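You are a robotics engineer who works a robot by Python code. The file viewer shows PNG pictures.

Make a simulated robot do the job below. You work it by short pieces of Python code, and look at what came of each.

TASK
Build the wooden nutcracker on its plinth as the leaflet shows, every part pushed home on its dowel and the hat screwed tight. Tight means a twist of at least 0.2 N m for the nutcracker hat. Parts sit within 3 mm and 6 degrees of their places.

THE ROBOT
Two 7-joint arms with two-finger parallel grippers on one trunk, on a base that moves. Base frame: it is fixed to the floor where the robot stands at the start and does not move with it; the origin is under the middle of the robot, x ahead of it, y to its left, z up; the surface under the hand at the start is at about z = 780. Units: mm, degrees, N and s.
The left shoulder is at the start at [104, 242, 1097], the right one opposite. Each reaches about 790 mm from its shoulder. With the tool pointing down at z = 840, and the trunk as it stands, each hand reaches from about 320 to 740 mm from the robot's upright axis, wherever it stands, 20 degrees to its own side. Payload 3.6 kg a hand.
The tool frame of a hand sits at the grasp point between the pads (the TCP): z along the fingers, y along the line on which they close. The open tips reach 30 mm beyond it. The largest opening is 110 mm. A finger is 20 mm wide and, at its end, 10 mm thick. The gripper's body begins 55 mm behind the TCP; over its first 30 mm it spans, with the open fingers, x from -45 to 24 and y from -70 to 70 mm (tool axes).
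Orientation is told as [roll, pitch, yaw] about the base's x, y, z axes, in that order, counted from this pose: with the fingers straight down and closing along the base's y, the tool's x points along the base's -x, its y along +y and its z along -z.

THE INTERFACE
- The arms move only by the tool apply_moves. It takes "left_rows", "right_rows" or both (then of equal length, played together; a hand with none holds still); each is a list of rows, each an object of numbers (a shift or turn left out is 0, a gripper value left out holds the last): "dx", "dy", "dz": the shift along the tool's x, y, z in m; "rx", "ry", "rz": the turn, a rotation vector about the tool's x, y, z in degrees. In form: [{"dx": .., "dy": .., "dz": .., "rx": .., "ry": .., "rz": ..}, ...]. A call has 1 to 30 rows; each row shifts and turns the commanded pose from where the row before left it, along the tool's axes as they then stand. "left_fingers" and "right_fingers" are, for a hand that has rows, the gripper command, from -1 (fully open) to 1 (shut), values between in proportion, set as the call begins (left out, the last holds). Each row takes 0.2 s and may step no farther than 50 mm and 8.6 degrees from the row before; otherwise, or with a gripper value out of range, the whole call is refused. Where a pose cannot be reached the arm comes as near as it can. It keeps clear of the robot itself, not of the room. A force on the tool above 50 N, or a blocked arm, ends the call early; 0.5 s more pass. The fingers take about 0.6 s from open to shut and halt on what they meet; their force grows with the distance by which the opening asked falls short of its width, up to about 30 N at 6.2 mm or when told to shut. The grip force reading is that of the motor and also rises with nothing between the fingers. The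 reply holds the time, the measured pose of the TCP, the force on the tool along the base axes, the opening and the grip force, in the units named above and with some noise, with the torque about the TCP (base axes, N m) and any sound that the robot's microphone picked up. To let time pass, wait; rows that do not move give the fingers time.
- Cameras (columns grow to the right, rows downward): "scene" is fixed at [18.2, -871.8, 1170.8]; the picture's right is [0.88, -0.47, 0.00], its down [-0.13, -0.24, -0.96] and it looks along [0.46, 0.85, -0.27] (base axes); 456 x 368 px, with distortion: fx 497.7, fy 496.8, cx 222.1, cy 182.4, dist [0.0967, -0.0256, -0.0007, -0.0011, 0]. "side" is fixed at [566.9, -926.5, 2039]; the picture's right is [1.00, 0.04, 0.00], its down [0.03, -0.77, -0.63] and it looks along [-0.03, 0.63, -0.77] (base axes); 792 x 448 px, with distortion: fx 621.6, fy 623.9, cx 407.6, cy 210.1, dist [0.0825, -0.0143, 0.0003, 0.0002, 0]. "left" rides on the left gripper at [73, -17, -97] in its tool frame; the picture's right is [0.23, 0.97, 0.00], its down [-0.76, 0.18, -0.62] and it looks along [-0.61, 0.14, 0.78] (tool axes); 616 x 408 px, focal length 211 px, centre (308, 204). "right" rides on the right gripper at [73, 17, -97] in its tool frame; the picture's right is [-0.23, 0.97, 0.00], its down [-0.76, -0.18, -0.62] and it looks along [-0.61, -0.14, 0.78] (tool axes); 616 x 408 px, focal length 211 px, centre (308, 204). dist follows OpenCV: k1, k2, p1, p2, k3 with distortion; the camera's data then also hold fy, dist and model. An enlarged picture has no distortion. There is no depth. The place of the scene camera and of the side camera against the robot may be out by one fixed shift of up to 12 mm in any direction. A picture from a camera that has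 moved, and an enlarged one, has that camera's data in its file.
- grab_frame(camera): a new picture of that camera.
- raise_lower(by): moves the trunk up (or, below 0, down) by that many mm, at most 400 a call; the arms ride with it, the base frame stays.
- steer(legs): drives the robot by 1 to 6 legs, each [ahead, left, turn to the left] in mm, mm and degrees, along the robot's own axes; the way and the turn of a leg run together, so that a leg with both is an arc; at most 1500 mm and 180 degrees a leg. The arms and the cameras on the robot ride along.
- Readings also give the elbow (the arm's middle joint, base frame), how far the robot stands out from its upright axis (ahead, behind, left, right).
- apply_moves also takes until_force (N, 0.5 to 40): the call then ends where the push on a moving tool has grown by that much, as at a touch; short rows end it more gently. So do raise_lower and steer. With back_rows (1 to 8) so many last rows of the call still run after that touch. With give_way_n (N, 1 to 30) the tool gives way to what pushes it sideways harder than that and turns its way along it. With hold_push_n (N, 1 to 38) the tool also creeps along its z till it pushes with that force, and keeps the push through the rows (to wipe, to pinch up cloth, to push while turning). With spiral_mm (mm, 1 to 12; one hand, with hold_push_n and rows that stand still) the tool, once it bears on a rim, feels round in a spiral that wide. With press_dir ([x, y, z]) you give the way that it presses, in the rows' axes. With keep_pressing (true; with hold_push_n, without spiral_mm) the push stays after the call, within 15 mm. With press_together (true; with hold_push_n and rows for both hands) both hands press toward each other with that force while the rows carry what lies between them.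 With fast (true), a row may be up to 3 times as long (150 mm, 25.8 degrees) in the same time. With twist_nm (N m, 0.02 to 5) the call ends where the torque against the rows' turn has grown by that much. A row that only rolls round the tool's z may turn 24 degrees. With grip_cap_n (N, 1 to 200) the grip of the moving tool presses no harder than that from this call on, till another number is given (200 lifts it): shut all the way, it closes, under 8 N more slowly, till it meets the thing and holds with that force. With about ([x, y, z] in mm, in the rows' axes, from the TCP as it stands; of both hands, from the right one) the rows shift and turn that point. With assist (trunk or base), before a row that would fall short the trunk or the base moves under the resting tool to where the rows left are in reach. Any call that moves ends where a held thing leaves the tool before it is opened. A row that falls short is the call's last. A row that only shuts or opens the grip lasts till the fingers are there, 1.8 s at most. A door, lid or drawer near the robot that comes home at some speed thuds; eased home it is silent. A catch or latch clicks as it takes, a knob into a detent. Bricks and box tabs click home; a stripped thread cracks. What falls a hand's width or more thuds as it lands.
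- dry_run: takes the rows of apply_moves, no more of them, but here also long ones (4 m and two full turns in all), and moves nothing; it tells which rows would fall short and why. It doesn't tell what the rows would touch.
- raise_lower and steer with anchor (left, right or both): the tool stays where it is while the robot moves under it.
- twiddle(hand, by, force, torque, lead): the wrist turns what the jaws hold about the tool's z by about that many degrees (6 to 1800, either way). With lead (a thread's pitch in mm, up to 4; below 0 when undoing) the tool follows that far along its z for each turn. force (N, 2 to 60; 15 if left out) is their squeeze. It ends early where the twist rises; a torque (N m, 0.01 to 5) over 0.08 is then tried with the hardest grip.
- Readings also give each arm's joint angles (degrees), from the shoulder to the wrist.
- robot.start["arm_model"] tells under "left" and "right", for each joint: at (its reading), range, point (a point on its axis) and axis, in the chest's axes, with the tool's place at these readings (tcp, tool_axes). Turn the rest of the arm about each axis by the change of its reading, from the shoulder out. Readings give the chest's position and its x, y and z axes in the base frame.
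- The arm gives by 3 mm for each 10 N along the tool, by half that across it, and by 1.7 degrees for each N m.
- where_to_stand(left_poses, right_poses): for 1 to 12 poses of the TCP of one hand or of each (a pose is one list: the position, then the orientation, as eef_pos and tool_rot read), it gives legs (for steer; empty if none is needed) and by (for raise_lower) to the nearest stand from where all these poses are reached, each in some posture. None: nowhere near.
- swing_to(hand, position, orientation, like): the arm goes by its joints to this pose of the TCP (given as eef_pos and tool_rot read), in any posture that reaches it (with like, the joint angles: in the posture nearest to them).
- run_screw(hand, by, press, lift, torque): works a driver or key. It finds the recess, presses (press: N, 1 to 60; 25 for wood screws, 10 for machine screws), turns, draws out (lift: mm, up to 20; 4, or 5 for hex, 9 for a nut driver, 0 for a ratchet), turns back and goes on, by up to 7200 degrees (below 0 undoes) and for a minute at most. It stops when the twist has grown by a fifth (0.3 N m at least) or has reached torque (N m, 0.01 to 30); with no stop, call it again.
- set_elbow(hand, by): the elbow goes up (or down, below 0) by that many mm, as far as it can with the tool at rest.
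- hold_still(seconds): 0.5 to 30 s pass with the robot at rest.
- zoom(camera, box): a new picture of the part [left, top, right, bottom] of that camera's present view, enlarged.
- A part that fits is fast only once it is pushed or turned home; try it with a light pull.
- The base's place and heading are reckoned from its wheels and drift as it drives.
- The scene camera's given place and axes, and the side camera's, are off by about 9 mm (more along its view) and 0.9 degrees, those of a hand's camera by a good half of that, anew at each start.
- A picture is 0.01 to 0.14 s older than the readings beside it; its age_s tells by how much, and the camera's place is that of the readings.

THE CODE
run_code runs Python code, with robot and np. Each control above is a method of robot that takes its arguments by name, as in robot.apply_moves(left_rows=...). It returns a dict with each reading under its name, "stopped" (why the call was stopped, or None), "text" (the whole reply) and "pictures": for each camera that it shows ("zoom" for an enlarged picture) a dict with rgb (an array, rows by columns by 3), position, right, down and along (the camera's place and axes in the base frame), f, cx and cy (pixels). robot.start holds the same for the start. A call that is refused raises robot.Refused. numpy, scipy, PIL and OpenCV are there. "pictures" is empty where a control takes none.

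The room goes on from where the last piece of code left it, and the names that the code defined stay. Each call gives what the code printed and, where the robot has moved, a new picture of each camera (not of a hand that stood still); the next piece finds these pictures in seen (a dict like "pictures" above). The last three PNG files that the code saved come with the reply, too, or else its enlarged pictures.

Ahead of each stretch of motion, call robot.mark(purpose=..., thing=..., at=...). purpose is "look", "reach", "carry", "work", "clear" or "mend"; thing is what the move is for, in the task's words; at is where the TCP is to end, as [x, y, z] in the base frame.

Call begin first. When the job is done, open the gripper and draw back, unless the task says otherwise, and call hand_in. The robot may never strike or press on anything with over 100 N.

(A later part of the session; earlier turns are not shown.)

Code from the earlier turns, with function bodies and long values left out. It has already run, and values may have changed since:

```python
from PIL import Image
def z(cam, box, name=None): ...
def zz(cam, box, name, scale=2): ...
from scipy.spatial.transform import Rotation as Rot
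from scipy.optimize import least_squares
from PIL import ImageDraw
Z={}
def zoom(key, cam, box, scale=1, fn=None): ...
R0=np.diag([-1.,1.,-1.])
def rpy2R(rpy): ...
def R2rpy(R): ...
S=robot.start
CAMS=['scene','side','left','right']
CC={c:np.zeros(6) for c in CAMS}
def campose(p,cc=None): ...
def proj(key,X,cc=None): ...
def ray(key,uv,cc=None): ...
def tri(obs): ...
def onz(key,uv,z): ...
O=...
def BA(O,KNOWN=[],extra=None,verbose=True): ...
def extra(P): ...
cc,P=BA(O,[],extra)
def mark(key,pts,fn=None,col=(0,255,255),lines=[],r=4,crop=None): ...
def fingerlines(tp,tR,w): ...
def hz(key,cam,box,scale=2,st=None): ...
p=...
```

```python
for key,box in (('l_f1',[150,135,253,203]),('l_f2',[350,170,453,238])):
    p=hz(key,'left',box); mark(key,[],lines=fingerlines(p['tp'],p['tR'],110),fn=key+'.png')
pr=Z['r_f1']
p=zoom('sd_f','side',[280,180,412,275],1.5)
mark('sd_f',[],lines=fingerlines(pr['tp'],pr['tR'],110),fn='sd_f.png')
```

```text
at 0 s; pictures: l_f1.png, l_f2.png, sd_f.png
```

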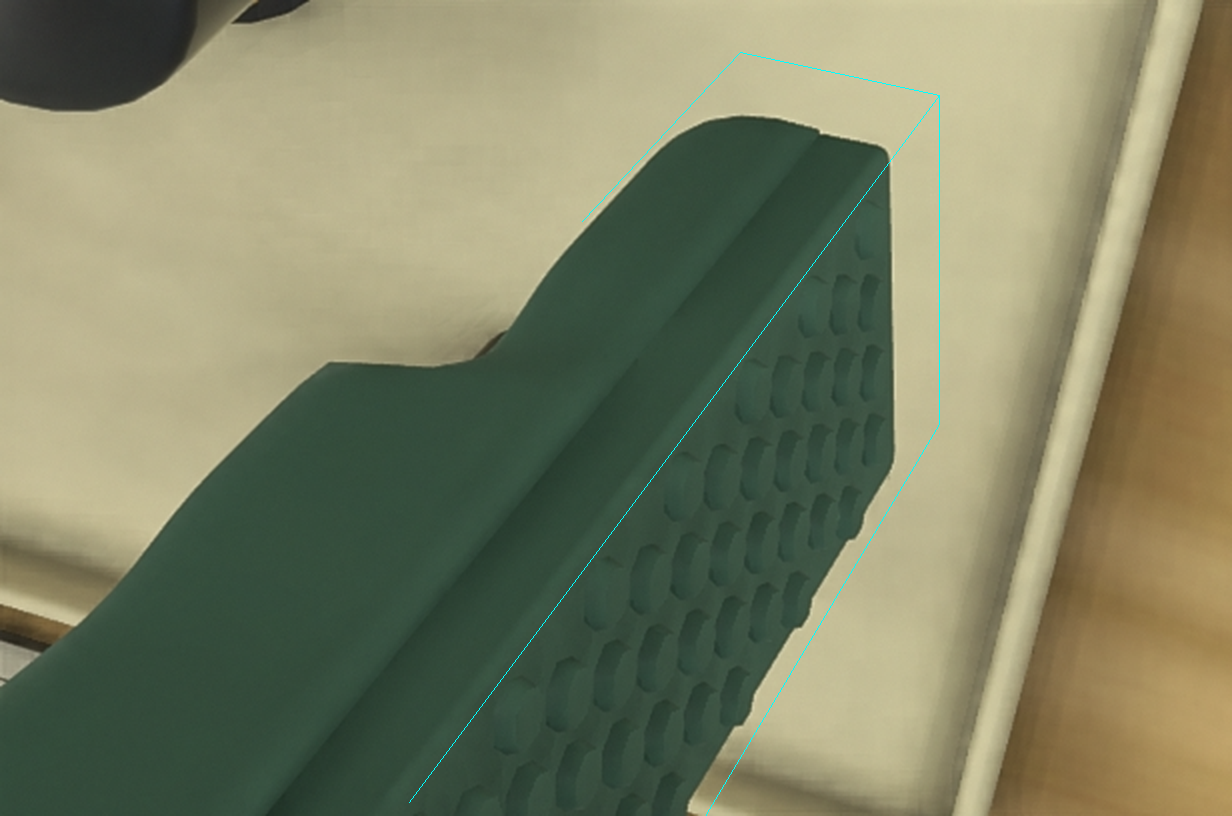

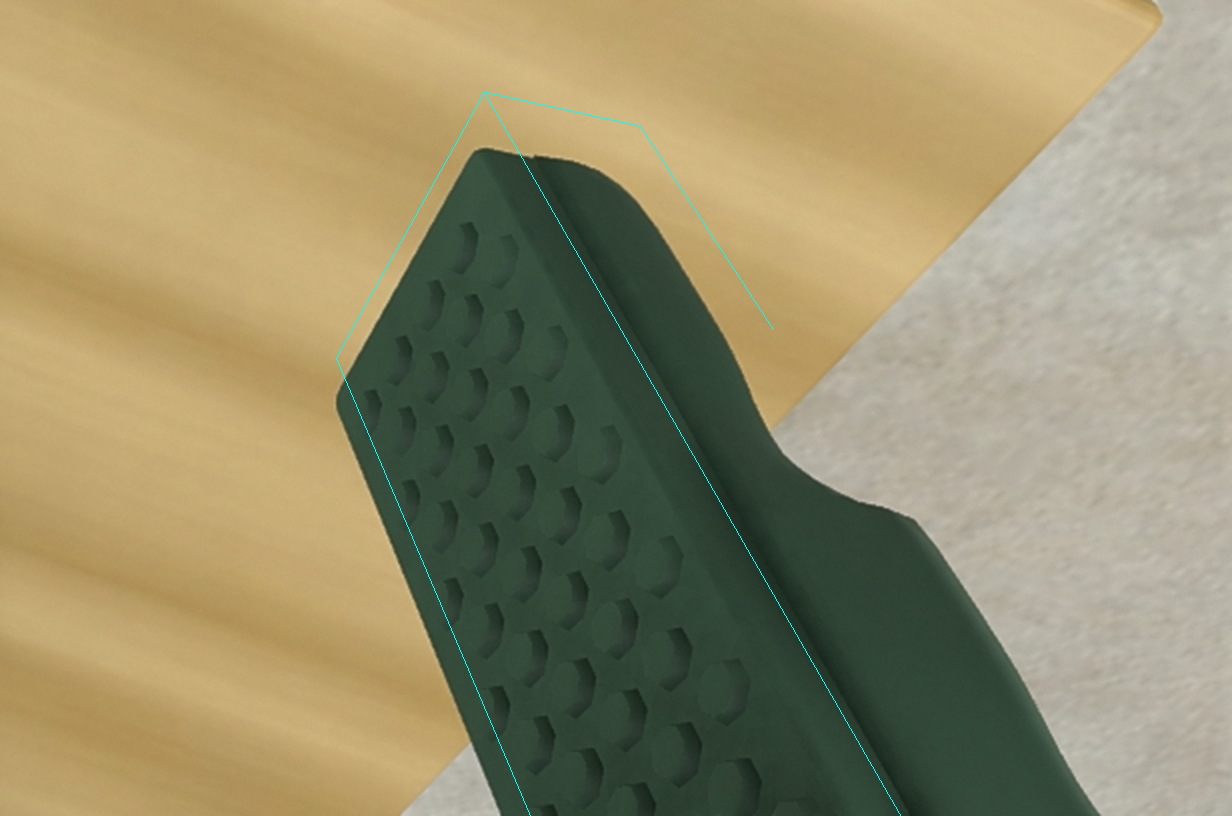

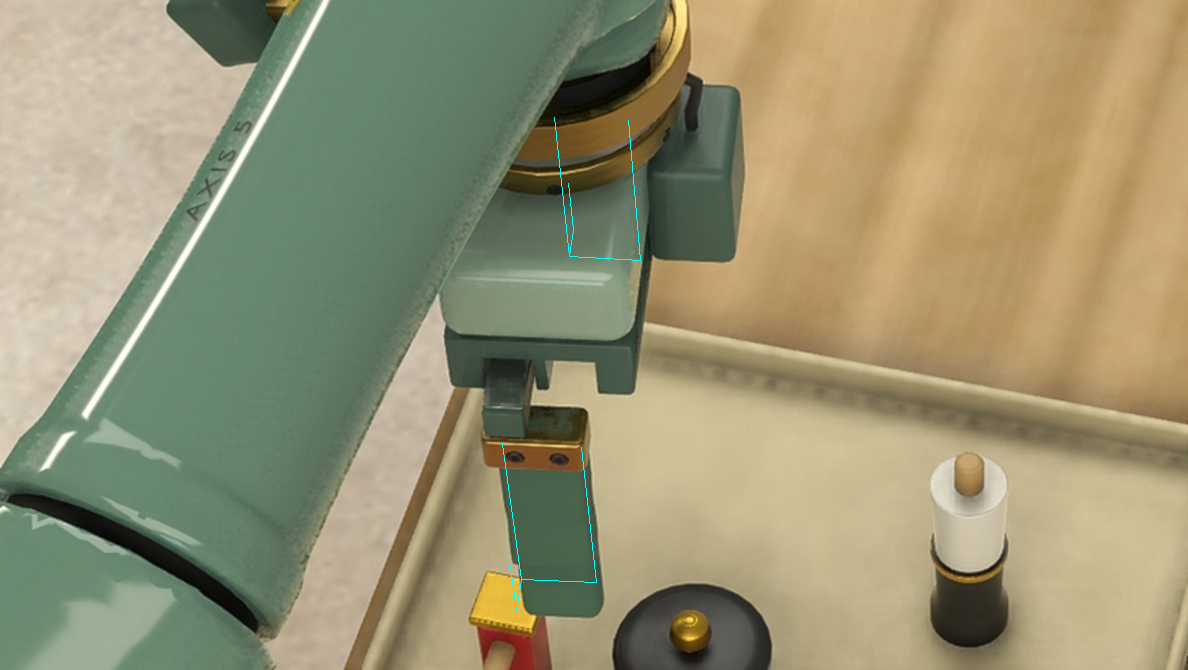

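```python
def T(key,v): p=Z[key]; return p['tp']+p['tR']@np.array(v,float)
def known(tip,hw=9.6):
    return [('r_f1',(695,172),T('r_f1',(hw,-55,tip)),.4),('r_f1',(836,420),T('r_f1',(-hw,-55,tip)),.4),
    ('r_f2',(265,182),T('r_f1',(hw,55,tip)),.4),('r_f2',(266,485),T('r_f1',(-hw,55,tip)),.4),
    ('l_f1',(888,148),T('l_f1',(hw,-55,tip)),.4),('l_f1',(894,465),T('l_f1',(-hw,-55,tip)),.4),
    ('l_f2',(479,146),T('l_f1',(hw,55,tip)),.4),('l_f2',(334,402),T('l_f1',(-hw,55,tip)),.4),
    ('sc_g',(191,632),T('r_f1',(hw,55,tip)),.6),('sc_g',(285,630),T('r_f1',(-hw,55,tip)),.6),('sc_g',(532,696),T('r_f1',(hw,-55,tip)),.6),
    ('sd_f',(563,616),T('r_f1',(0,-64,tip-1)),1.)]
O['legA']['r_f2']=(467,128); O['legA'].pop('r_c'); O['legA']['sd_f']=(969,462)
for tip in (26,28,30):
    cc,P=BA(O,known(tip),extra); print(tip,P['D1'],P['legA'],P['legB'],P['bFL0'])
```

```text
scene [-0.13  9.8   9.03 -0.8   0.56 -0.24]
side [ 0.63 -5.75  1.2  -0.03  0.18 -0.77]
left [ 2.26 -1.03 -0.03 -0.22 -0.53 -0.25]
right [ 1.42 -0.55 -6.33  0.14 -0.29  0.39]
cost 68.99668663057469
26 [724.73 257.56 823.29] [519.75 -74.56 876.46] [ 378.74 -314.15  876.85] [ 453.77 -244.65  789.03]
scene [-0.12 11.65  9.46 -0.8   0.56 -0.23]
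side [ 0.79 -4.61  2.62 -0.04  0.18 -0.76]
left [ 2.25 -2.24  1.51 -0.21 -0.53 -0.25]
right [ 1.42 -1.76 -4.77  0.15 -0.29  0.39]
cost 69.08775530204707
28 [724.71 257.58 821.21] [519.72 -74.57 874.43] [ 378.7  -314.18  874.84] [ 453.72 -244.68  787.  ]
scene [-0.12 13.51  9.89 -0.81  0.55 -0.22]
side [ 0.92 -3.48  4.01 -0.04  0.17 -0.76]
left [ 2.25 -3.46  3.06 -0.2  -0.53 -0.25]
right [ 1.42 -2.98 -3.22  0.15 -0.29  0.38]
cost 69.90915424848488
30 [724.7  257.6  819.13] [519.7  -74.58 872.4 ] [ 378.66 -314.2   872.83] [ 453.68 -244.7   784.98]
at 0 s; pictures: none, as the robot has not moved
```

```python
KN=known(30)
cc,P=BA(O,KN,extra,verbose=False); CC.update(cc)
print('table FL',onz('sd_g',(857,402),780),'BL',onz('sd_pl',(1058,200),780),onz('sc_pl',(785,279),780), onz('l_f2',(1162,10),780))
p=zoom('sd_L','side',[380,160,600,440],1.5)
p=zoom('sc_L','scene',[260,60,456,310],2)
p=hz('l_j','left',[0,0,110,75],2)
```

```text
table FL [409.02 442.18 780.  ] BL [890.32 357.78 780.  ] [885.94 355.19 780.  ] [406.58 443.51 780.  ]
at 0 s; pictures: sd_L.png, sc_L.png, l_j.png
```

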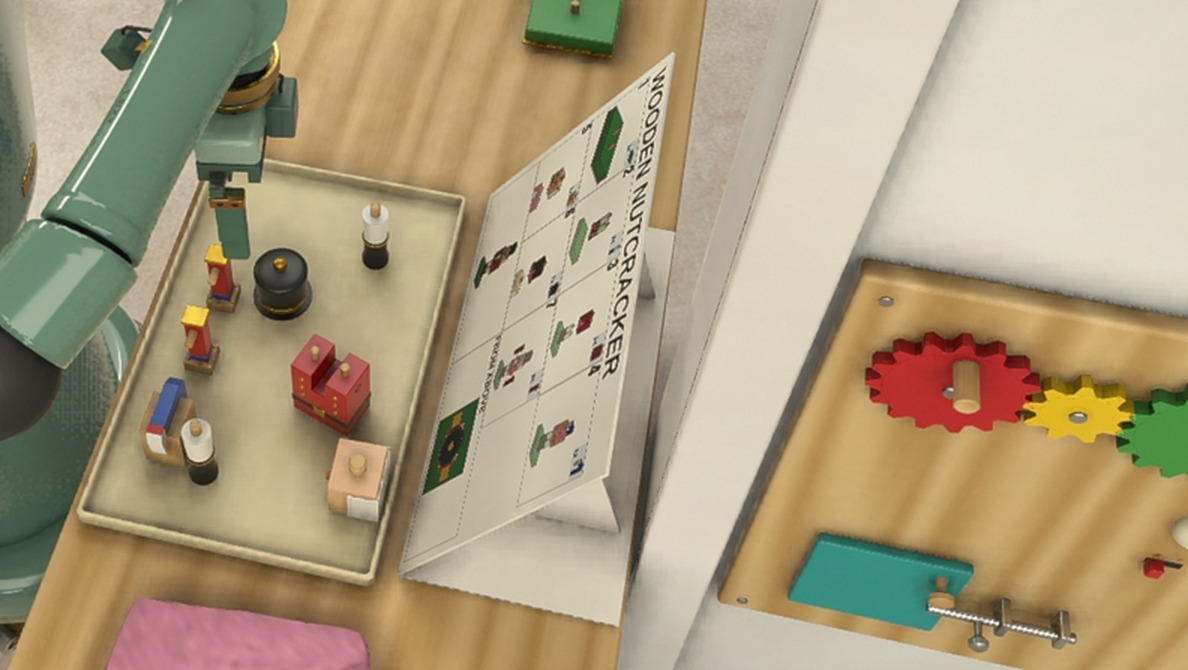

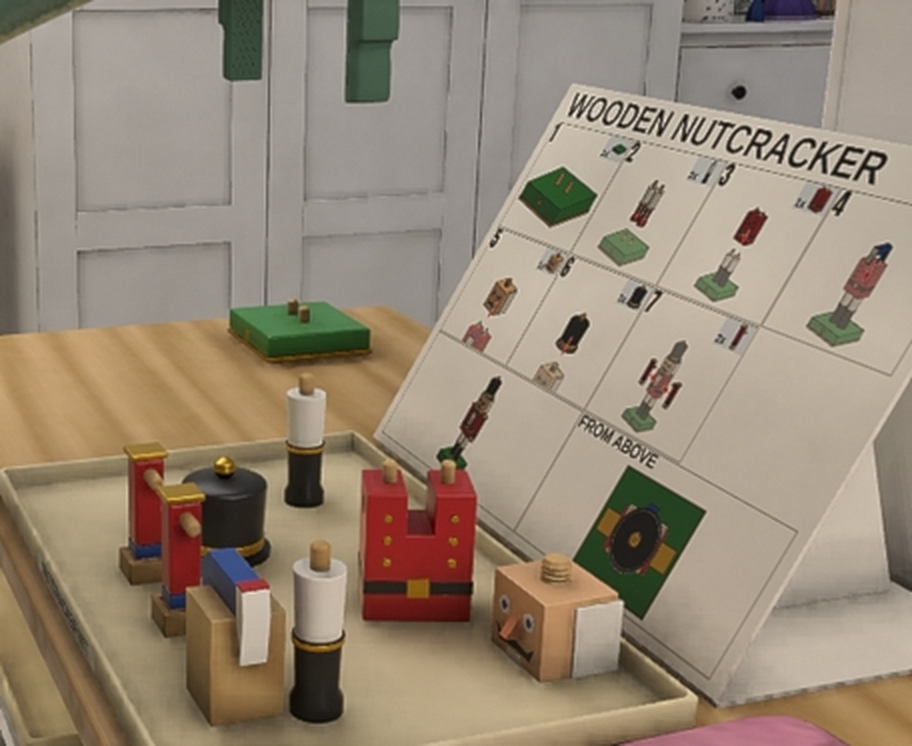

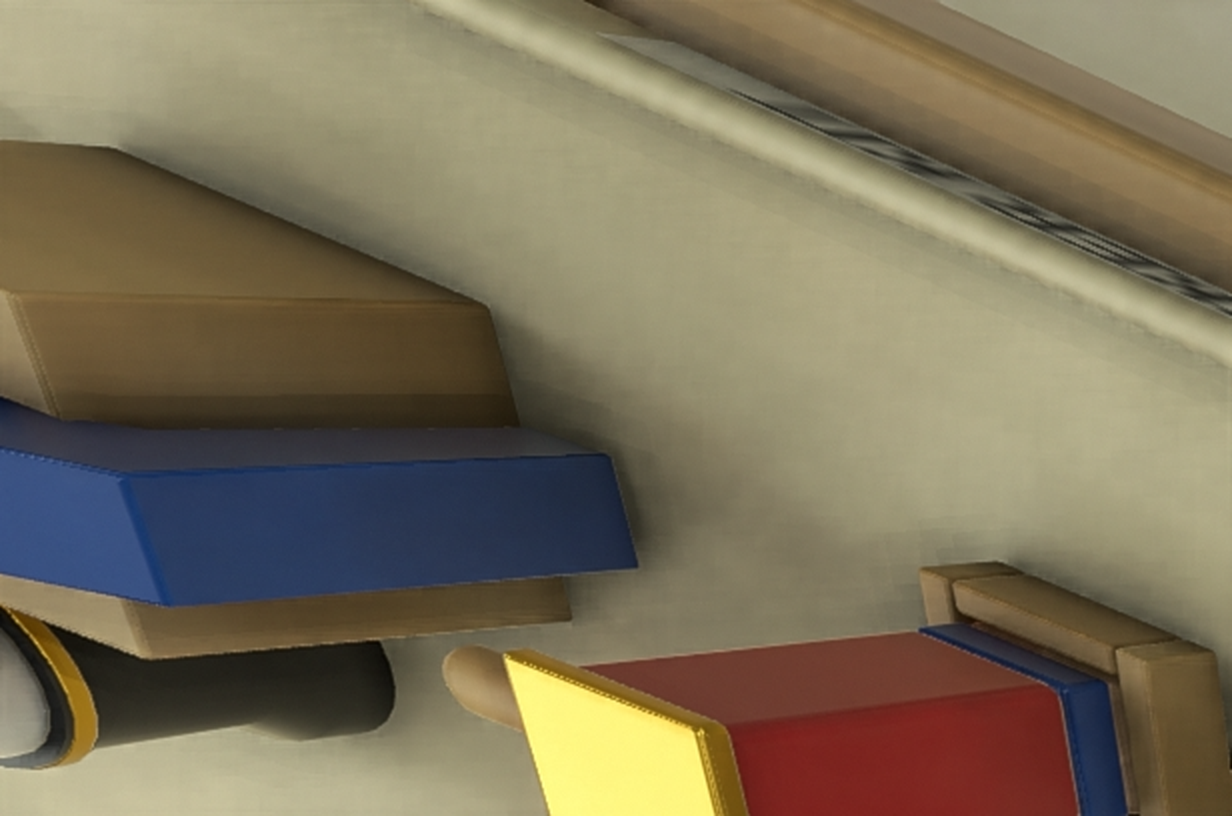

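```python
print('leaf TL',tri(dict(sd_L=(672,53),sc_L=(572,84))),'BL',tri(dict(sd_L=(491,195),sc_L=(375,437))),'BR',tri(dict(sd_L=(402,573),sc_L=(717,697))))
print('leaf TR',onz('sd_L',(603,476),tri(dict(sd_L=(672,53),sc_L=(572,84)))[2]))
print('table front edge',onz('sd_L',(5,650),780),onz('sd_L',(195,190),780))
print('wall',onz('sd_L',(620,626),780))
ux=np.array([np.cos(np.radians(-10)),np.sin(np.radians(-10)),0]); uy=np.array([-ux[1],ux[0],0]); uz=np.array([0,0,1.])
Tb=np.array([ux,uy,uz])
k0=(P['kFm']+P['kBp'])/2
for n,o in dict(jCm=dict(sd_b=(229,171),r_a=(587,212),l_j=(122,478)),jCp=dict(sd_b=(274,180),r_a=(606,343),l_j=(167,606)),jEm=dict(r_a=(647,194),l_j=(610,456)),jEp=dict(r_a=(662,305),l_j=(638,568)),kink=dict(sc_c=(404,367),sd_b=(156,380))).items():
    X=tri(o); print(n,X,Tb@(X-k0))
for n in ['jFm','jFp','jRm','jRp','jBm','jBp','beardm','beardp','kFm','kFp','kBm','kBp']: print(n,Tb@(P[n]-k0))
print('k0',k0)
for n in ['D1','D2','legA','legB','B1','B2','stud','knob']: print(n,P[n])
rp=[[521,-75,860,0,0,80],[379,-314,860,0,0,-10],[490,-243,860,0,0,60],[519,-324,830,0,0,-10],[725,258,880,0,0,-10],[727,272,1040,0,0,-10]]
print(robot.where_to_stand(right_poses=rp))
print(robot.where_to_stand(left_poses=rp))
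print(robot.where_to_stand(right_poses=rp,left_poses=[[727,272,930,-45,0,80]]))
```

```text
leaf TL [ 779.85  -17.46 1044.07] BL [634.76   9.68 784.58] BR [ 561.34 -400.27  785.55]
leaf TR [ 702.86 -428.17 1044.07]
table front edge [ 233.11 -481.89  780.  ] [328.03   2.53 780.  ]
wall [ 747.86 -434.58  780.  ]
jCm [ 346.28 -255.45  848.04] [-6.47 32.69  7.83]
jCp [ 359.24 -257.79  848.35] [ 6.7  32.64  8.13]
jEm [ 345.99 -256.56  786.75] [ -6.57  31.55 -53.46]
jEp [ 359.17 -258.95  786.82] [  6.83  31.48 -53.4 ]
kink [ 335.2  -316.59  843.15] [ -6.77 -29.45   2.93]
jFm [ -6.9  -28.23  19.74]
jFp [  6.66 -28.26  19.37]
jRm [ -6.77 -20.79  19.11]
jRp [  6.77 -21.05  18.83]
jBm [-6.5  22.37 16.69]
jBp [ 6.31 22.25 16.68]
beardm [ -6.96 -27.42 -20.98]
beardp [  6.51 -27.15 -21.14]
kFm [-18.85 -19.28  -0.25]
kFp [ 18.47 -19.69  -0.31]
kBm [-18.73  19.72  -0.09]
kBp [18.85 19.28  0.25]
k0 [ 346.98 -288.77  840.22]
D1 [724.7  257.6  819.13]
D2 [729.93 286.99 819.11]
legA [519.7  -74.58 872.4 ]
legB [ 378.66 -314.2   872.83]
B1 [ 474.75 -234.31  871.99]
B2 [ 502.5  -249.68  871.81]
stud [ 518.29 -324.41  840.7 ]
knob [ 431.55 -123.74  845.29]
{'stopped': None, 'text': 'legs: [[150.0, 300.0, 0.0], [0.0, 0.0, 15.0]]\nby: 0.0', 'legs': [[150.0, 300.0, 0.0], [0.0, 0.0, 15.0]], 'by': 0.0, 'pictures': {}}
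{'stopped': None, 'text': 'legs: [[75.0, -75.0, 0.0], [0.0, 0.0, -30.0]]\nby: 0.0', 'legs': [[75.0, -75.0, 0.0], [0.0, 0.0, -30.0]], 'by': 0.0, 'pictures': {}}
{'stopped': None, 'text': 'legs: [[150.0, 300.0, 0.0]]\nby: 0.0', 'legs': [[150.0, 300.0, 0.0]], 'by': 0.0, 'pictures': {}}
at 0 s; pictures: scene, side
```

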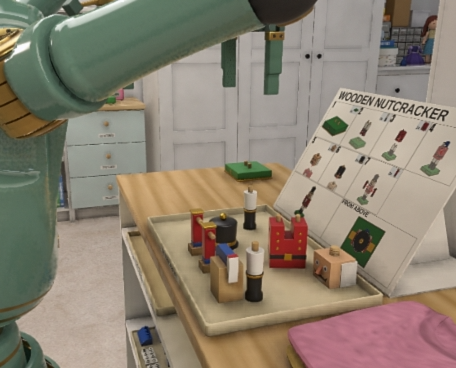

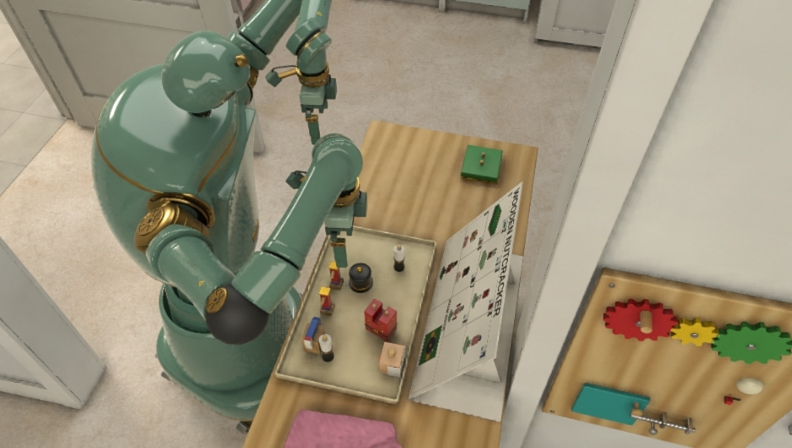

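```python
def row_to(p0,Ra,p1,Rb):
    d=Ra.T@(np.array(p1,float)-p0)/1000; rv=np.degrees(Rot.from_matrix(Ra.T@Rb).as_rotvec())
    return dict(dx=float(d[0]),dy=float(d[1]),dz=float(d[2]),rx=float(rv[0]),ry=float(rv[1]),rz=float(rv[2]))
p0=np.array(S['right_eef_pos']);Ra=rpy2R(S['right_tool_rot'])
for x in (690,730,780,830,880):
    print(x,robot.dry_run(right_rows=[row_to(p0,Ra,[x,-242,880],R0)])['text'])
    print('   ',robot.where_to_stand(right_poses=[[x,-242,880,0,0,0]])['text'])
p=zoom('sd_base','side',[60,230,330,448],1.5)
```

```text
690 right hand would fall short: row 1 (row 1: joint 7 at its end (1 is at the shoulder); short by 81.0 mm and 0.0 degrees; another posture of the arm reaches the last pose; with assist the robot looks for a place from which the rows are in reach)
    legs: [[75.0, 0.0, 0.0]]
by: -100.0
730 right hand would fall short: row 1 (row 1: joint 7 at its end (1 is at the shoulder); short by 138.0 mm and 0.0 degrees; the last pose is in reach with the trunk moved by -50.0 mm; with assist the robot looks for a place from which the rows are in reach)
    legs: [[75.0, 0.0, 0.0], [0.0, 0.0, 15.0]]
by: -100.0
780 right hand would fall short: row 1 (row 1: joint 7 at its end (1 is at the shoulder); short by 202.0 mm and 0.0 degrees; no clear posture reaches the last pose from here; it does with the base 100.0 mm ahead and 0.0 to the left and the trunk moved by -150.0; with assist the robot looks for a place from which the rows are in reach)
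    legs: [[75.0, 0.0, 0.0], [0.0, 0.0, 15.0]]
by: -100.0
830 right hand would fall short: row 1 (row 1: joint 7 at its end (1 is at the shoulder); short by 264.0 mm and 0.0 degrees; no clear posture reaches the last pose from here; it does with the base 200.0 mm ahead and 0.0 to the left; with assist the robot looks for a place from which the rows are in reach)
    legs: [[75.0, 75.0, 0.0], [0.0, 0.0, 30.0]]
by: -100.0
880 right hand would fall short: row 1 (row 1: joint 7 at its end (1 is at the shoulder); short by 322.0 mm and 0.0 degrees; no clear posture reaches the last pose from here; it does with the base 200.0 mm ahead and 0.0 to the left and the trunk moved by -150.0; with assist the robot looks for a place from which the rows are in reach)
    legs: [[1200.0, 375.0, 0.0], [0.0, 0.0, -30.0]]
by: 0.0
at 0 s; pictures: scene, side, sd_base.png
```

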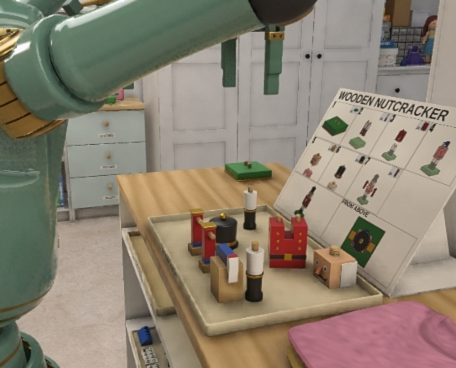

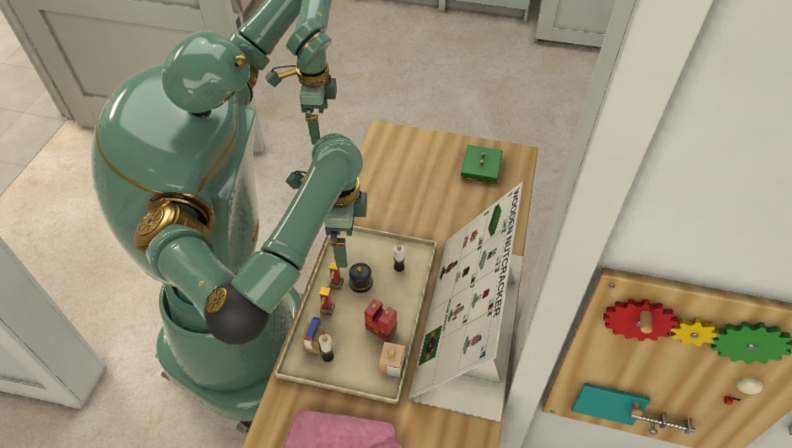

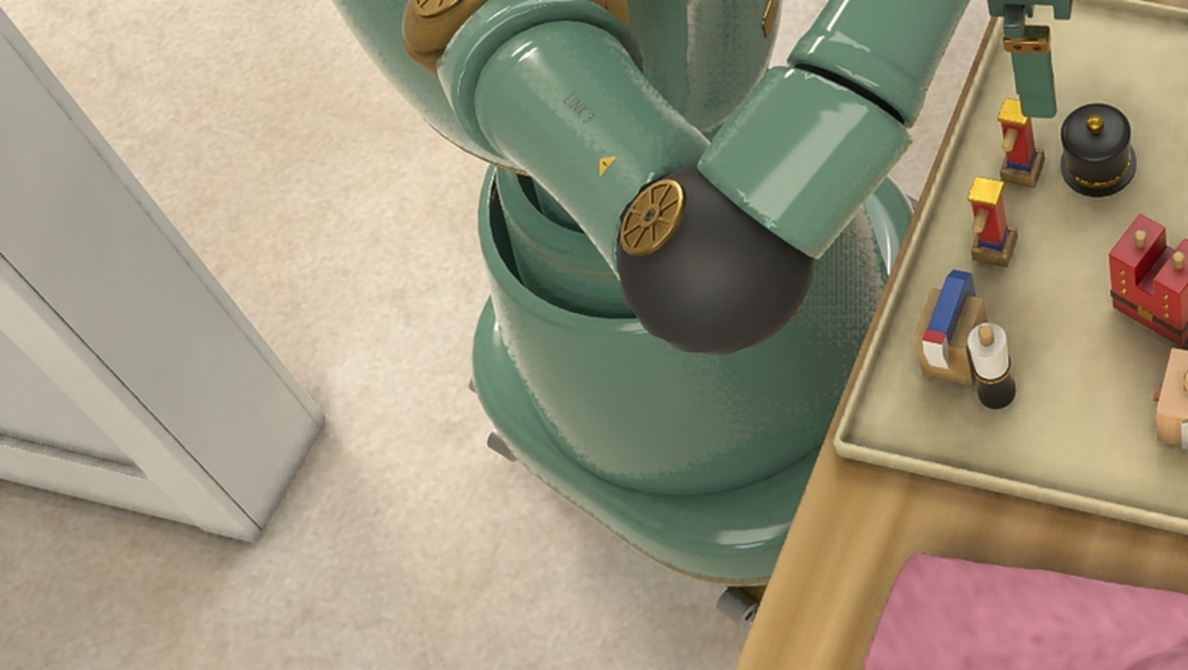

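```python
AM=S['arm_model']
def fk(h,q):
    m=AM[h]; R=np.eye(3); t=np.zeros(3); pts=[];axs=[]
    for i in range(7):
        a=np.array(m['axis'][i]);a=a/np.linalg.norm(a); p=np.array(m['point'][i])
        pts.append(R@p+t); axs.append(R@a)
        Ri=Rot.from_rotvec(a*np.radians(q[i]-m['at'][i])).as_matrix()
        t=R@(p-Ri@p)+t; R=R@Ri
    return R@np.array(m['tcp'])+t, R@np.array(m['tool_axes']).T, np.array(pts), np.array(axs)
CH_R=np.array(S['chest axes']).T; CH_p=np.array(S['chest position'])
for h in('left','right'):
    p,R,pts,_=fk(h,S[h+'_joint angles']); print(CH_R@p+CH_p, R2rpy(CH_R@R), (CH_R@pts[3]+CH_p))
def Rz(a): return Rot.from_euler('z',a,degrees=True).as_matrix()
def tochest(p,R,stand=(0,0,0),dz=0):
    Rs=Rz(stand[2]); p=Rs.T@(np.array(p,float)-np.array([stand[0],stand[1],dz])); R=Rs.T@R
    return CH_R.T@(p-CH_p),CH_R.T@R
def ik(h,p,R,q0,stand=(0,0,0),w=0.01,dz=0):
    pc,Rc=tochest(p,R,stand,dz); rg=np.array(AM[h]['range']); mid=rg.mean(1); hr=(rg[:,1]-rg[:,0])/2
    def res(q):
        a,B,_,_=fk(h,q); return np.concatenate([a-pc,np.degrees(Rot.from_matrix(B@Rc.T).as_rotvec())*3,w*(q-q0),0.3*((q-mid)/hr)**5])
    s=least_squares(res,np.clip(q0,rg[:,0]+.1,rg[:,1]-.1),bounds=(rg[:,0],rg[:,1]))
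    a,B,pts,_=fk(h,s.x)
    el=Rz(stand[2])@(CH_R@pts[3]+CH_p)+np.array([stand[0],stand[1],dz])
    return s.x,np.linalg.norm(res(s.x)[:6]),el
ST=(150,350,0)
q0=np.array(S['right_joint angles'])
for nm,p,st in(('legB@0',(379,-314,862),(0,0,0)),('plinth',(725,258,885),ST),('body',(489,-242,850),ST),('head',(518,-324,825),ST),('jaw',(347,-289,870),ST),('hat',(727,272,1040),ST)):
    for yaw in(-190,-145,-100,-55,-10,35,80,125):
        best=None
        for q7 in(-150,-50,50,150):
            qq=np.array([100,40,-70,80,-90,100,q7.__float__()]); q,e,el=ik('right',p,rpy2R([0,0,yaw]),qq,st,w=0.003)
            if best is None or e<best[1]-0.05: best=(q,e,el)
        print(nm,yaw,best[0].round(),round(best[1],1),best[2].round())
```

```text
[ 325.88  124.26 1084.89] [-0.02  0.    0.  ] [ 299.84  412.52 1272.55]
[ 423.3  -213.76 1104.82] [-0.07 -0.02 -0.02] [ 297.06 -460.12 1210.47]
legB@0 -190 [  81.   77.  -75.  134. -133.  107.   33.] 0.0 [ 197. -539. 1065.]
legB@0 -145 [  84.   77.  -79.  134. -132.  106.  -12.] 0.0 [ 198. -539. 1070.]
legB@0 -100 [  88.   77.  -83.  134. -131.  105.  -56.] 0.0 [ 198. -539. 1074.]
legB@0 -55 [  91.   77.  -86.  134. -130.  104. -100.] 0.0 [ 199. -539. 1077.]
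legB@0 -10 [  97.   77.  -93.  134. -129.  102. -144.] 0.0 [ 200. -539. 1084.]
legB@0 35 [  66.   76.  -59.  134. -137.  113.  164.] 0.0 [ 194. -537. 1046.]
legB@0 80 [  80.   77.  -75.  134. -133.  107.  123.] 0.0 [ 197. -539. 1065.]
legB@0 125 [  85.   77.  -80.  134. -132.  106.   79.] 0.0 [ 198. -539. 1071.]
plinth -190 [  99.   21.  -86.   81. -131.  111.   34.] 0.0 [ 555.   24. 1072.]
plinth -145 [ 101.   21.  -90.   81. -127.  108.  -10.] 0.0 [ 555.   24. 1082.]
plinth -100 [ 103.   21.  -93.   81. -123.  105.  -53.] 0.0 [ 556.   24. 1092.]
plinth -55 [ 105.   21.  -96.   81. -119.  102.  -97.] 0.0 [ 556.   24. 1101.]
plinth -10 [ 108.   20. -101.   81. -114.   98. -140.] 0.0 [ 556.   27. 1116.]
plinth 35 [  93.   20.  -78.   81. -141.  119.  164.] 0.0 [ 553.   27. 1048.]
plinth 80 [  98.   21.  -86.   81. -131.  111.  124.] 0.0 [ 555.   24. 1071.]
plinth 125 [ 101.   21.  -91.   81. -126.  107.   81.] 0.0 [ 555.   24. 1085.]
body -190 [  89.  104.  -89.  101. -116.   91.  -19.] 0.0 [ 211. -201. 1108.]
body -145 [  86.  104.  -87.  101. -115.   90.  -64.] 0.0 [ 211. -201. 1111.]
body -100 [  84.  104.  -85.  101. -114.   89. -109.] 0.0 [ 212. -201. 1114.]
body -55 [  76.  104.  -80.  101. -112.   87. -153.] 0.0 [ 215. -201. 1123.]
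body -10 [  97.  104.  -95.  101. -119.   94.  160.] 0.0 [ 209. -201. 1099.]
body 35 [ -26.  146.  -47.  101. -150.  -36.  -99.] 0.0 [ 428.  -82. 1274.]
body 80 [ -25.  145.  -46.  101. -154.  -35. -141.] 0.0 [ 422.  -86. 1275.]
body 125 [  86.  104.  -87.  101. -115.   90.   26.] 0.0 [ 212. -201. 1112.]
head -190 [  83.   93.  -87.   74. -110.   87.  -35.] 0.0 [ 266. -204. 1094.]
head -145 [  82.   93.  -86.   74. -110.   87.  -80.] 0.0 [ 266. -204. 1094.]
head -100 [  82.   93.  -86.   74. -110.   87. -125.] 0.0 [ 267. -204. 1094.]
head -55 [  79.   93.  -83.   74. -109.   87. -170.] 0.0 [ 267. -204. 1095.]
head -10 [  83.   93.  -87.   74. -110.   88.  145.] 0.0 [ 267. -204. 1094.]
head 35 [ -41.  137.  -43.   74. -144.  -51.  -94.] 0.0 [ 442. -118. 1204.]
head 80 [ -40.  136.  -42.   74. -148.  -51. -137.] 0.0 [ 437. -121. 1205.]
head 125 [  82.   93.  -86.   74. -110.   87.   10.] 0.0 [ 267. -204. 1094.]
jaw -190 [  95.  126.  -94.  105. -116.   93.  -39.] 0.0 [  95. -160. 1120.]
jaw -145 [  90.  126.  -92.  105. -112.   89.  -83.] 0.0 [  98. -160. 1134.]
jaw -100 [  85.  126.  -91.  105. -108.   85. -126.] 0.0 [ 103. -161. 1148.]
jaw -55 [  73.  126.  -87.  105.  -99.   76. -169.] 0.0 [ 117. -160. 1179.]
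jaw -10 [  98.  126.  -95.  105. -118.   95.  140.] 0.0 [  93. -159. 1111.]
jaw 35 [ -14.  140.  -72.  105. -142.  -38. -125.] 0.0 [ 363. -113. 1289.]
jaw 80 [  -7.  138.  -71.  105. -154.  -35. -161.] 0.0 [ 340. -119. 1294.]
jaw 125 [  89.  126.  -92.  105. -111.   88.    8.] 0.0 [  99. -160. 1136.]
hat -190 [ 119.   16.  -89.   73. -120.  123.   25.] 0.0 [ 551.   48. 1177.]
hat -145 [ 120.   16.  -92.   73. -117.  121.  -19.] 0.0 [ 549.   48. 1185.]
hat -100 [ 122.   16.  -94.   73. -113.  118.  -63.] 0.0 [ 547.   49. 1191.]
hat -55 [ 123.   16.  -97.   73. -111.  116. -108.] 0.0 [ 545.   49. 1197.]
hat -10 [ 126.   16. -101.   73. -105.  113. -152.] 0.0 [ 541.   51. 1208.]
hat 35 [ 116.   16.  -84.   73. -127.  128.  157.] 0.0 [ 554.   49. 1165.]
hat 80 [ 119.   16.  -89.   73. -120.  123.  115.] 0.0 [ 551.   48. 1178.]
hat 125 [ 121.   16.  -92.   73. -116.  120.   71.] 0.0 [ 548.   49. 1186.]
at 0 s; pictures: none, as the robot has not moved
```

```python
from scipy.spatial.transform import Slerp
LAST=dict(S)
def upd(r):
    for k,v in r.items():
        if k not in('pictures','text'): LAST[k]=v
    return r
def pose(h): return np.array(LAST[h+'_eef_pos'],float), rpy2R(LAST[h+'_tool_rot'])
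def Y(yaw): return rpy2R([0,0,yaw])
def gw(w): return float(np.clip(1-2*w/110,-1,1))
def dense(start,wps,rad=40):
    ps=[np.array(start[0],float)]+[np.array(w[0],float) for w in wps]; Rs=[start[1]]+[w[1] for w in wps]
    n=len(ps); sl=Slerp(np.arange(n),Rot.from_matrix(np.array(Rs)))
    def lin(t):
        i=min(int(t),n-2); return ps[i]+(ps[i+1]-ps[i])*(t-i)
    ts=np.linspace(0,n-1,200*(n-1)+1); out=[]
    L=[max(np.linalg.norm(ps[i+1]-ps[i]),1e-6) for i in range(n-1)]
    for t in ts:
        i=int(round(t)); p=lin(t)
        if 0<i<n-1:
            a=min(rad/L[i-1],.5); b=min(rad/L[i],.5)
            if -a<t-i<b:
                s=0.5*(t-i+a)/a if t<i else 0.5+0.5*(t-i)/b
                p=(1-s)**2*lin(i-a)+2*s*(1-s)*ps[i]+s*s*lin(i+b)
        out.append(p)
    return np.array(out),sl(ts)
def cost(D,step,ang):
    p,R=D; dp=np.linalg.norm(np.diff(p,axis=0),axis=1); da=np.degrees((R[:-1].inv()*R[1:]).magnitude())
    return np.concatenate([[0],np.cumsum(np.maximum(dp/step,da/ang)+1e-9)])
def sample(D,c,N):
    v=np.minimum(1,np.minimum((np.arange(N)+1)/2.5,(N-np.arange(N))/3.)); s=np.concatenate([[0],np.cumsum(v)]); s=s/s[-1]*c[-1]
    f=np.interp(s,c,np.arange(len(c))); p=np.array([np.interp(f,np.arange(len(c)),D[0][:,k]) for k in range(3)]).T
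    R=Slerp(np.arange(len(c)),D[1])(np.clip(f,0,len(c)-1)).as_matrix()
    return p,R
def plan(step=46,ang=8.2,rad=40,starts={},**W):
    D={h:dense(starts.get(h,pose(h)),w,rad) for h,w in W.items()}; C={h:cost(D[h],step,ang) for h in D}
    N=int(np.ceil(max(c[-1] for c in C.values())+1.8)); rows={};PP={}
    for h in D:
        p,R=sample(D[h],C[h],N); PP[h]=(p,R); rows[h]=[row_to(p[i],R[i],p[i+1],R[i+1]) for i in range(N)]
    return rows,PP
def show(r=None,hs=('left','right')):
    if r is not None and r.get('stopped'): print('STOPPED:',r['stopped'])
    for h in hs: print(h,LAST[h+'_eef_pos'],LAST[h+'_tool_rot'],'F',LAST[h+'_ft_force'],'T',LAST[h+'_ft_torque'],'w',LAST[h+'_grip_width'],LAST[h+'_finger_force'],'q',np.round(LAST[h+'_joint angles']).astype(int).tolist())
def go(fingers={},kw={},**a):
    rows,PP=plan(**a); N=len(next(iter(rows.values()))); nch=int(np.ceil(N/30)); sz=int(np.ceil(N/nch))
    for i in range(0,N,sz):
        args={h+'_rows':rows[h][i:i+sz] for h in rows}
        for h,f in fingers.items(): args[h+'_fingers']=f
        r=upd(robot.apply_moves(**args,**kw))
        if r['stopped']: break
    show(r,list(rows)); return r
def dry(**a):
    rows,PP=plan(**a); N=len(next(iter(rows.values())))
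    if N>30:
        ii=np.unique(np.linspace(0,N,31).round().astype(int))
        rows={h:[row_to(PP[h][0][i],PP[h][1][i],PP[h][0][j],PP[h][1][j]) for i,j in zip(ii[:-1],ii[1:])] for h in rows}
    print(N,robot.dry_run(**{h+'_rows':rows[h] for h in rows})['text'])
ql=np.array(S['left_joint angles'])
for nm,p,st in(('legA@0',(520,-75,848),(0,0,0)),('plinth',(730,287,875),ST)):
    q=ql
    for yaw in(0,35,80,125,170):
        q,e,el=ik('left',p,Y(yaw),q,st); print(nm,yaw,q.round(),round(e,1),el.round())
A=P['legA'].copy(); B=P['legB'].copy()
for ya in (0,35,80):
    dry(left=[([A[0],A[1],935],Y(ya)),([A[0],A[1],848],Y(ya))],right=[([B[0],B[1],935],Y(-10)),([B[0],B[1],848],Y(-10))])
```

```text
legA@0 0 [ 107.   -5. -107.   69.  126.  -90.  100.] 0.0 [ 412.  185. 1106.]
legA@0 35 [ 110.   -6. -111.   69.  129.  -86.  133.] 0.0 [ 410.  180. 1119.]
legA@0 80 [ 116.   -9. -121.   69.  137.  -77.  172.] 0.0 [ 404.  166. 1147.]
legA@0 125 [ 133.  -16. -147.   82.  164.  -37.  172.] 52.8 [ 374.  142. 1220.]
legA@0 170 [ 129.   -2. -147.  101.  164.    5.  172.] 135.2 [ 395.  217. 1210.]
plinth 0 [ 107.   -9. -105.   51.  132.  -96.   88.] 0.0 [ 558.  516. 1108.]
plinth 35 [ 109.  -10. -108.   51.  134.  -94.  121.] 0.0 [ 557.  514. 1114.]
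plinth 80 [ 112.  -11. -115.   51.  140.  -90.  163.] 0.0 [ 554.  508. 1127.]
plinth 125 [ 128.  -13. -144.   67.  164.  -52.  172.] 51.0 [ 538.  507. 1198.]
plinth 170 [ 130.   -0. -147.   91.  164.   -7.  172.] 139.2 [ 545.  575. 1211.]
11 every row is in reach
11 every row is in reach
14 every row is in reach
at 0 s; pictures: scene, side
```

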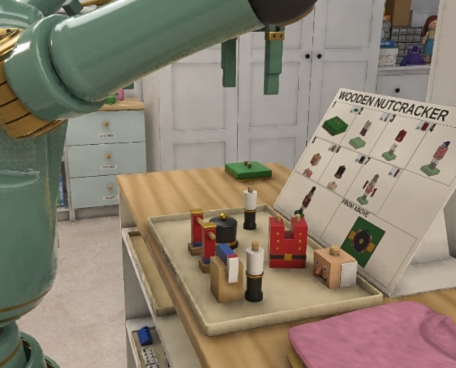

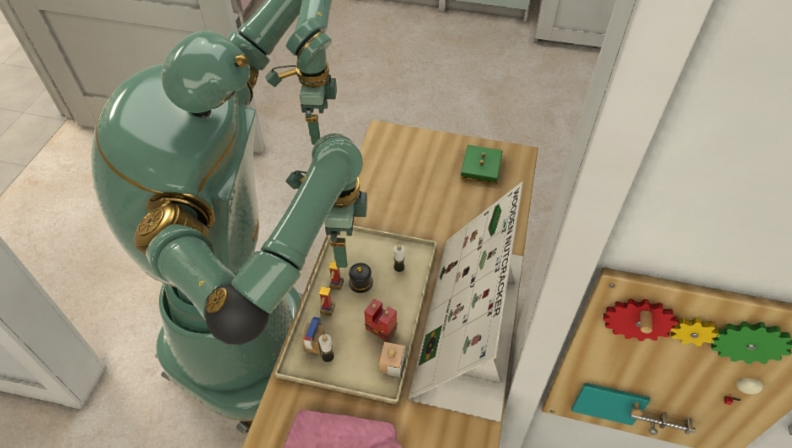

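```python
robot.mark(purpose='reach',thing='the two legs',at=[float(B[0]),float(B[1]),848.])
r=go(left=[([A[0],A[1],975],Y(0)),([A[0],A[1],920],Y(0))],right=[([B[0],B[1],975],Y(-10)),([B[0],B[1],920],Y(-10))],fingers=dict(left=gw(50),right=gw(50)))
print(r['text'])
```

```text
left [519.3, -76.4, 920.6] [0.0, 0.1, 0.0] F [0.7, 0.0, -0.7] T [-0.03, 0.02, -0.01] w 50.2 0.1 q [114, -4, -102, 71, 134, -97, 103]
right [378.4, -314.2, 919.4] [0.2, 0.1, -10.0] F [-0.7, -0.6, -0.3] T [-0.02, 0.0, 0.0] w 50.3 0.0 q [113, 78, -97, 135, -122, 110, -148]
time: 3.0
left_eef_pos: [519.3, -76.4, 920.6]
left_tool_rot: [0.0, 0.1, 0.0]
left_ft_force: [0.7, 0.0, -0.7]
left_ft_torque: [-0.03, 0.02, -0.01]
left_grip_width: 50.2
left_finger_force: 0.1
left_joint angles: [114.3, -4.3, -102.4, 71.2, 134.2, -97.4, 102.9]
left_elbow: [408.9, 188.2, 1147.2]
right_eef_pos: [378.4, -314.2, 919.4]
right_tool_rot: [0.2, 0.1, -10.0]
right_ft_force: [-0.7, -0.6, -0.3]
right_ft_torque: [-0.02, 0.0, 0.0]
right_grip_width: 50.3
right_finger_force: 0.0
right_joint angles: [112.7, 77.9, -96.7, 135.2, -122.3, 109.5, -148.1]
right_elbow: [194.3, -540.0, 1109.1]
left joints allow a turn about the tool's z of: [310.0, -90.0]
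right joints allow a turn about the tool's z of: [320.0, -20.0]
trunk travel left (down, up): [-214.0, 549.0]
robot x, y, heading: [1.9, -2.2, -0.3]
stands out: [572.0, 276.0, 299.0, 606.0]
chest position: [85.4, 0.5, 1100.9]
chest axes: [[0.9719, 0.0, -0.2355], [0.0, 1.0, 0.0002], [0.2355, -0.0002, 0.9719]]
at 3 s; pictures: scene, right, left, side
```

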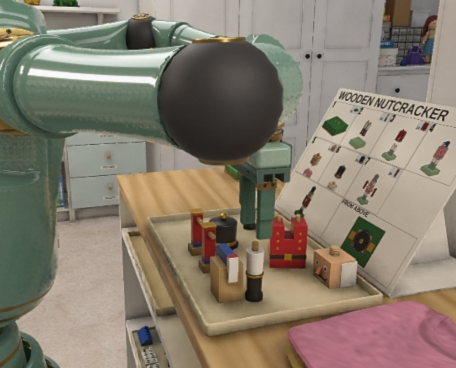

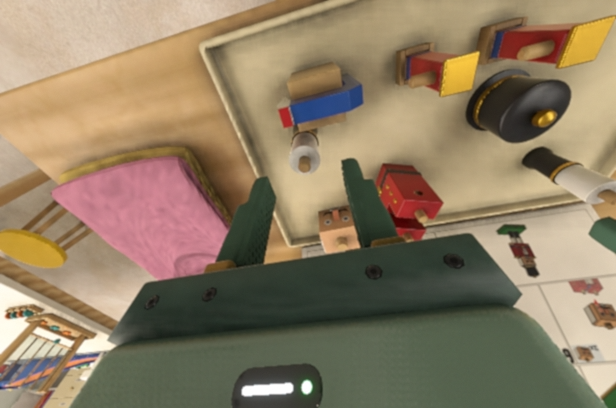

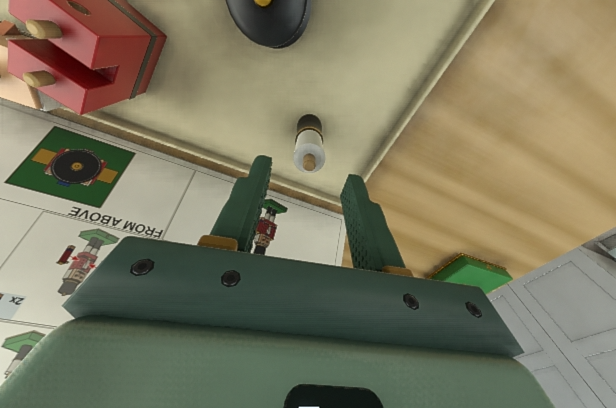

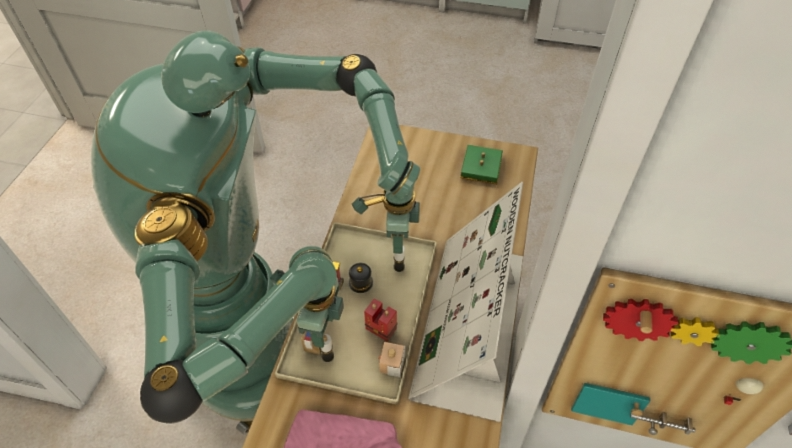

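```python
def hz(key,cam,box,scale=2,pts=None,lines=[]):
    p=zoom(key,cam,box,scale)
    if cam in('left','right'): p['tp'],p['tR']=pose(cam)
    if pts is not None or lines: mark(key,pts if pts is not None else [],fn=key+'.png',lines=lines)
    return p
allp=list(P.values())
hz('r1_a','right',[255,60,420,180],pts=allp)
hz('r1_b','right',[380,10,616,200],pts=allp)
hz('l1_a','left',[255,110,365,183],pts=allp);
```

```text
at 3 s; pictures: r1_a.png, r1_b.png, l1_a.png
```

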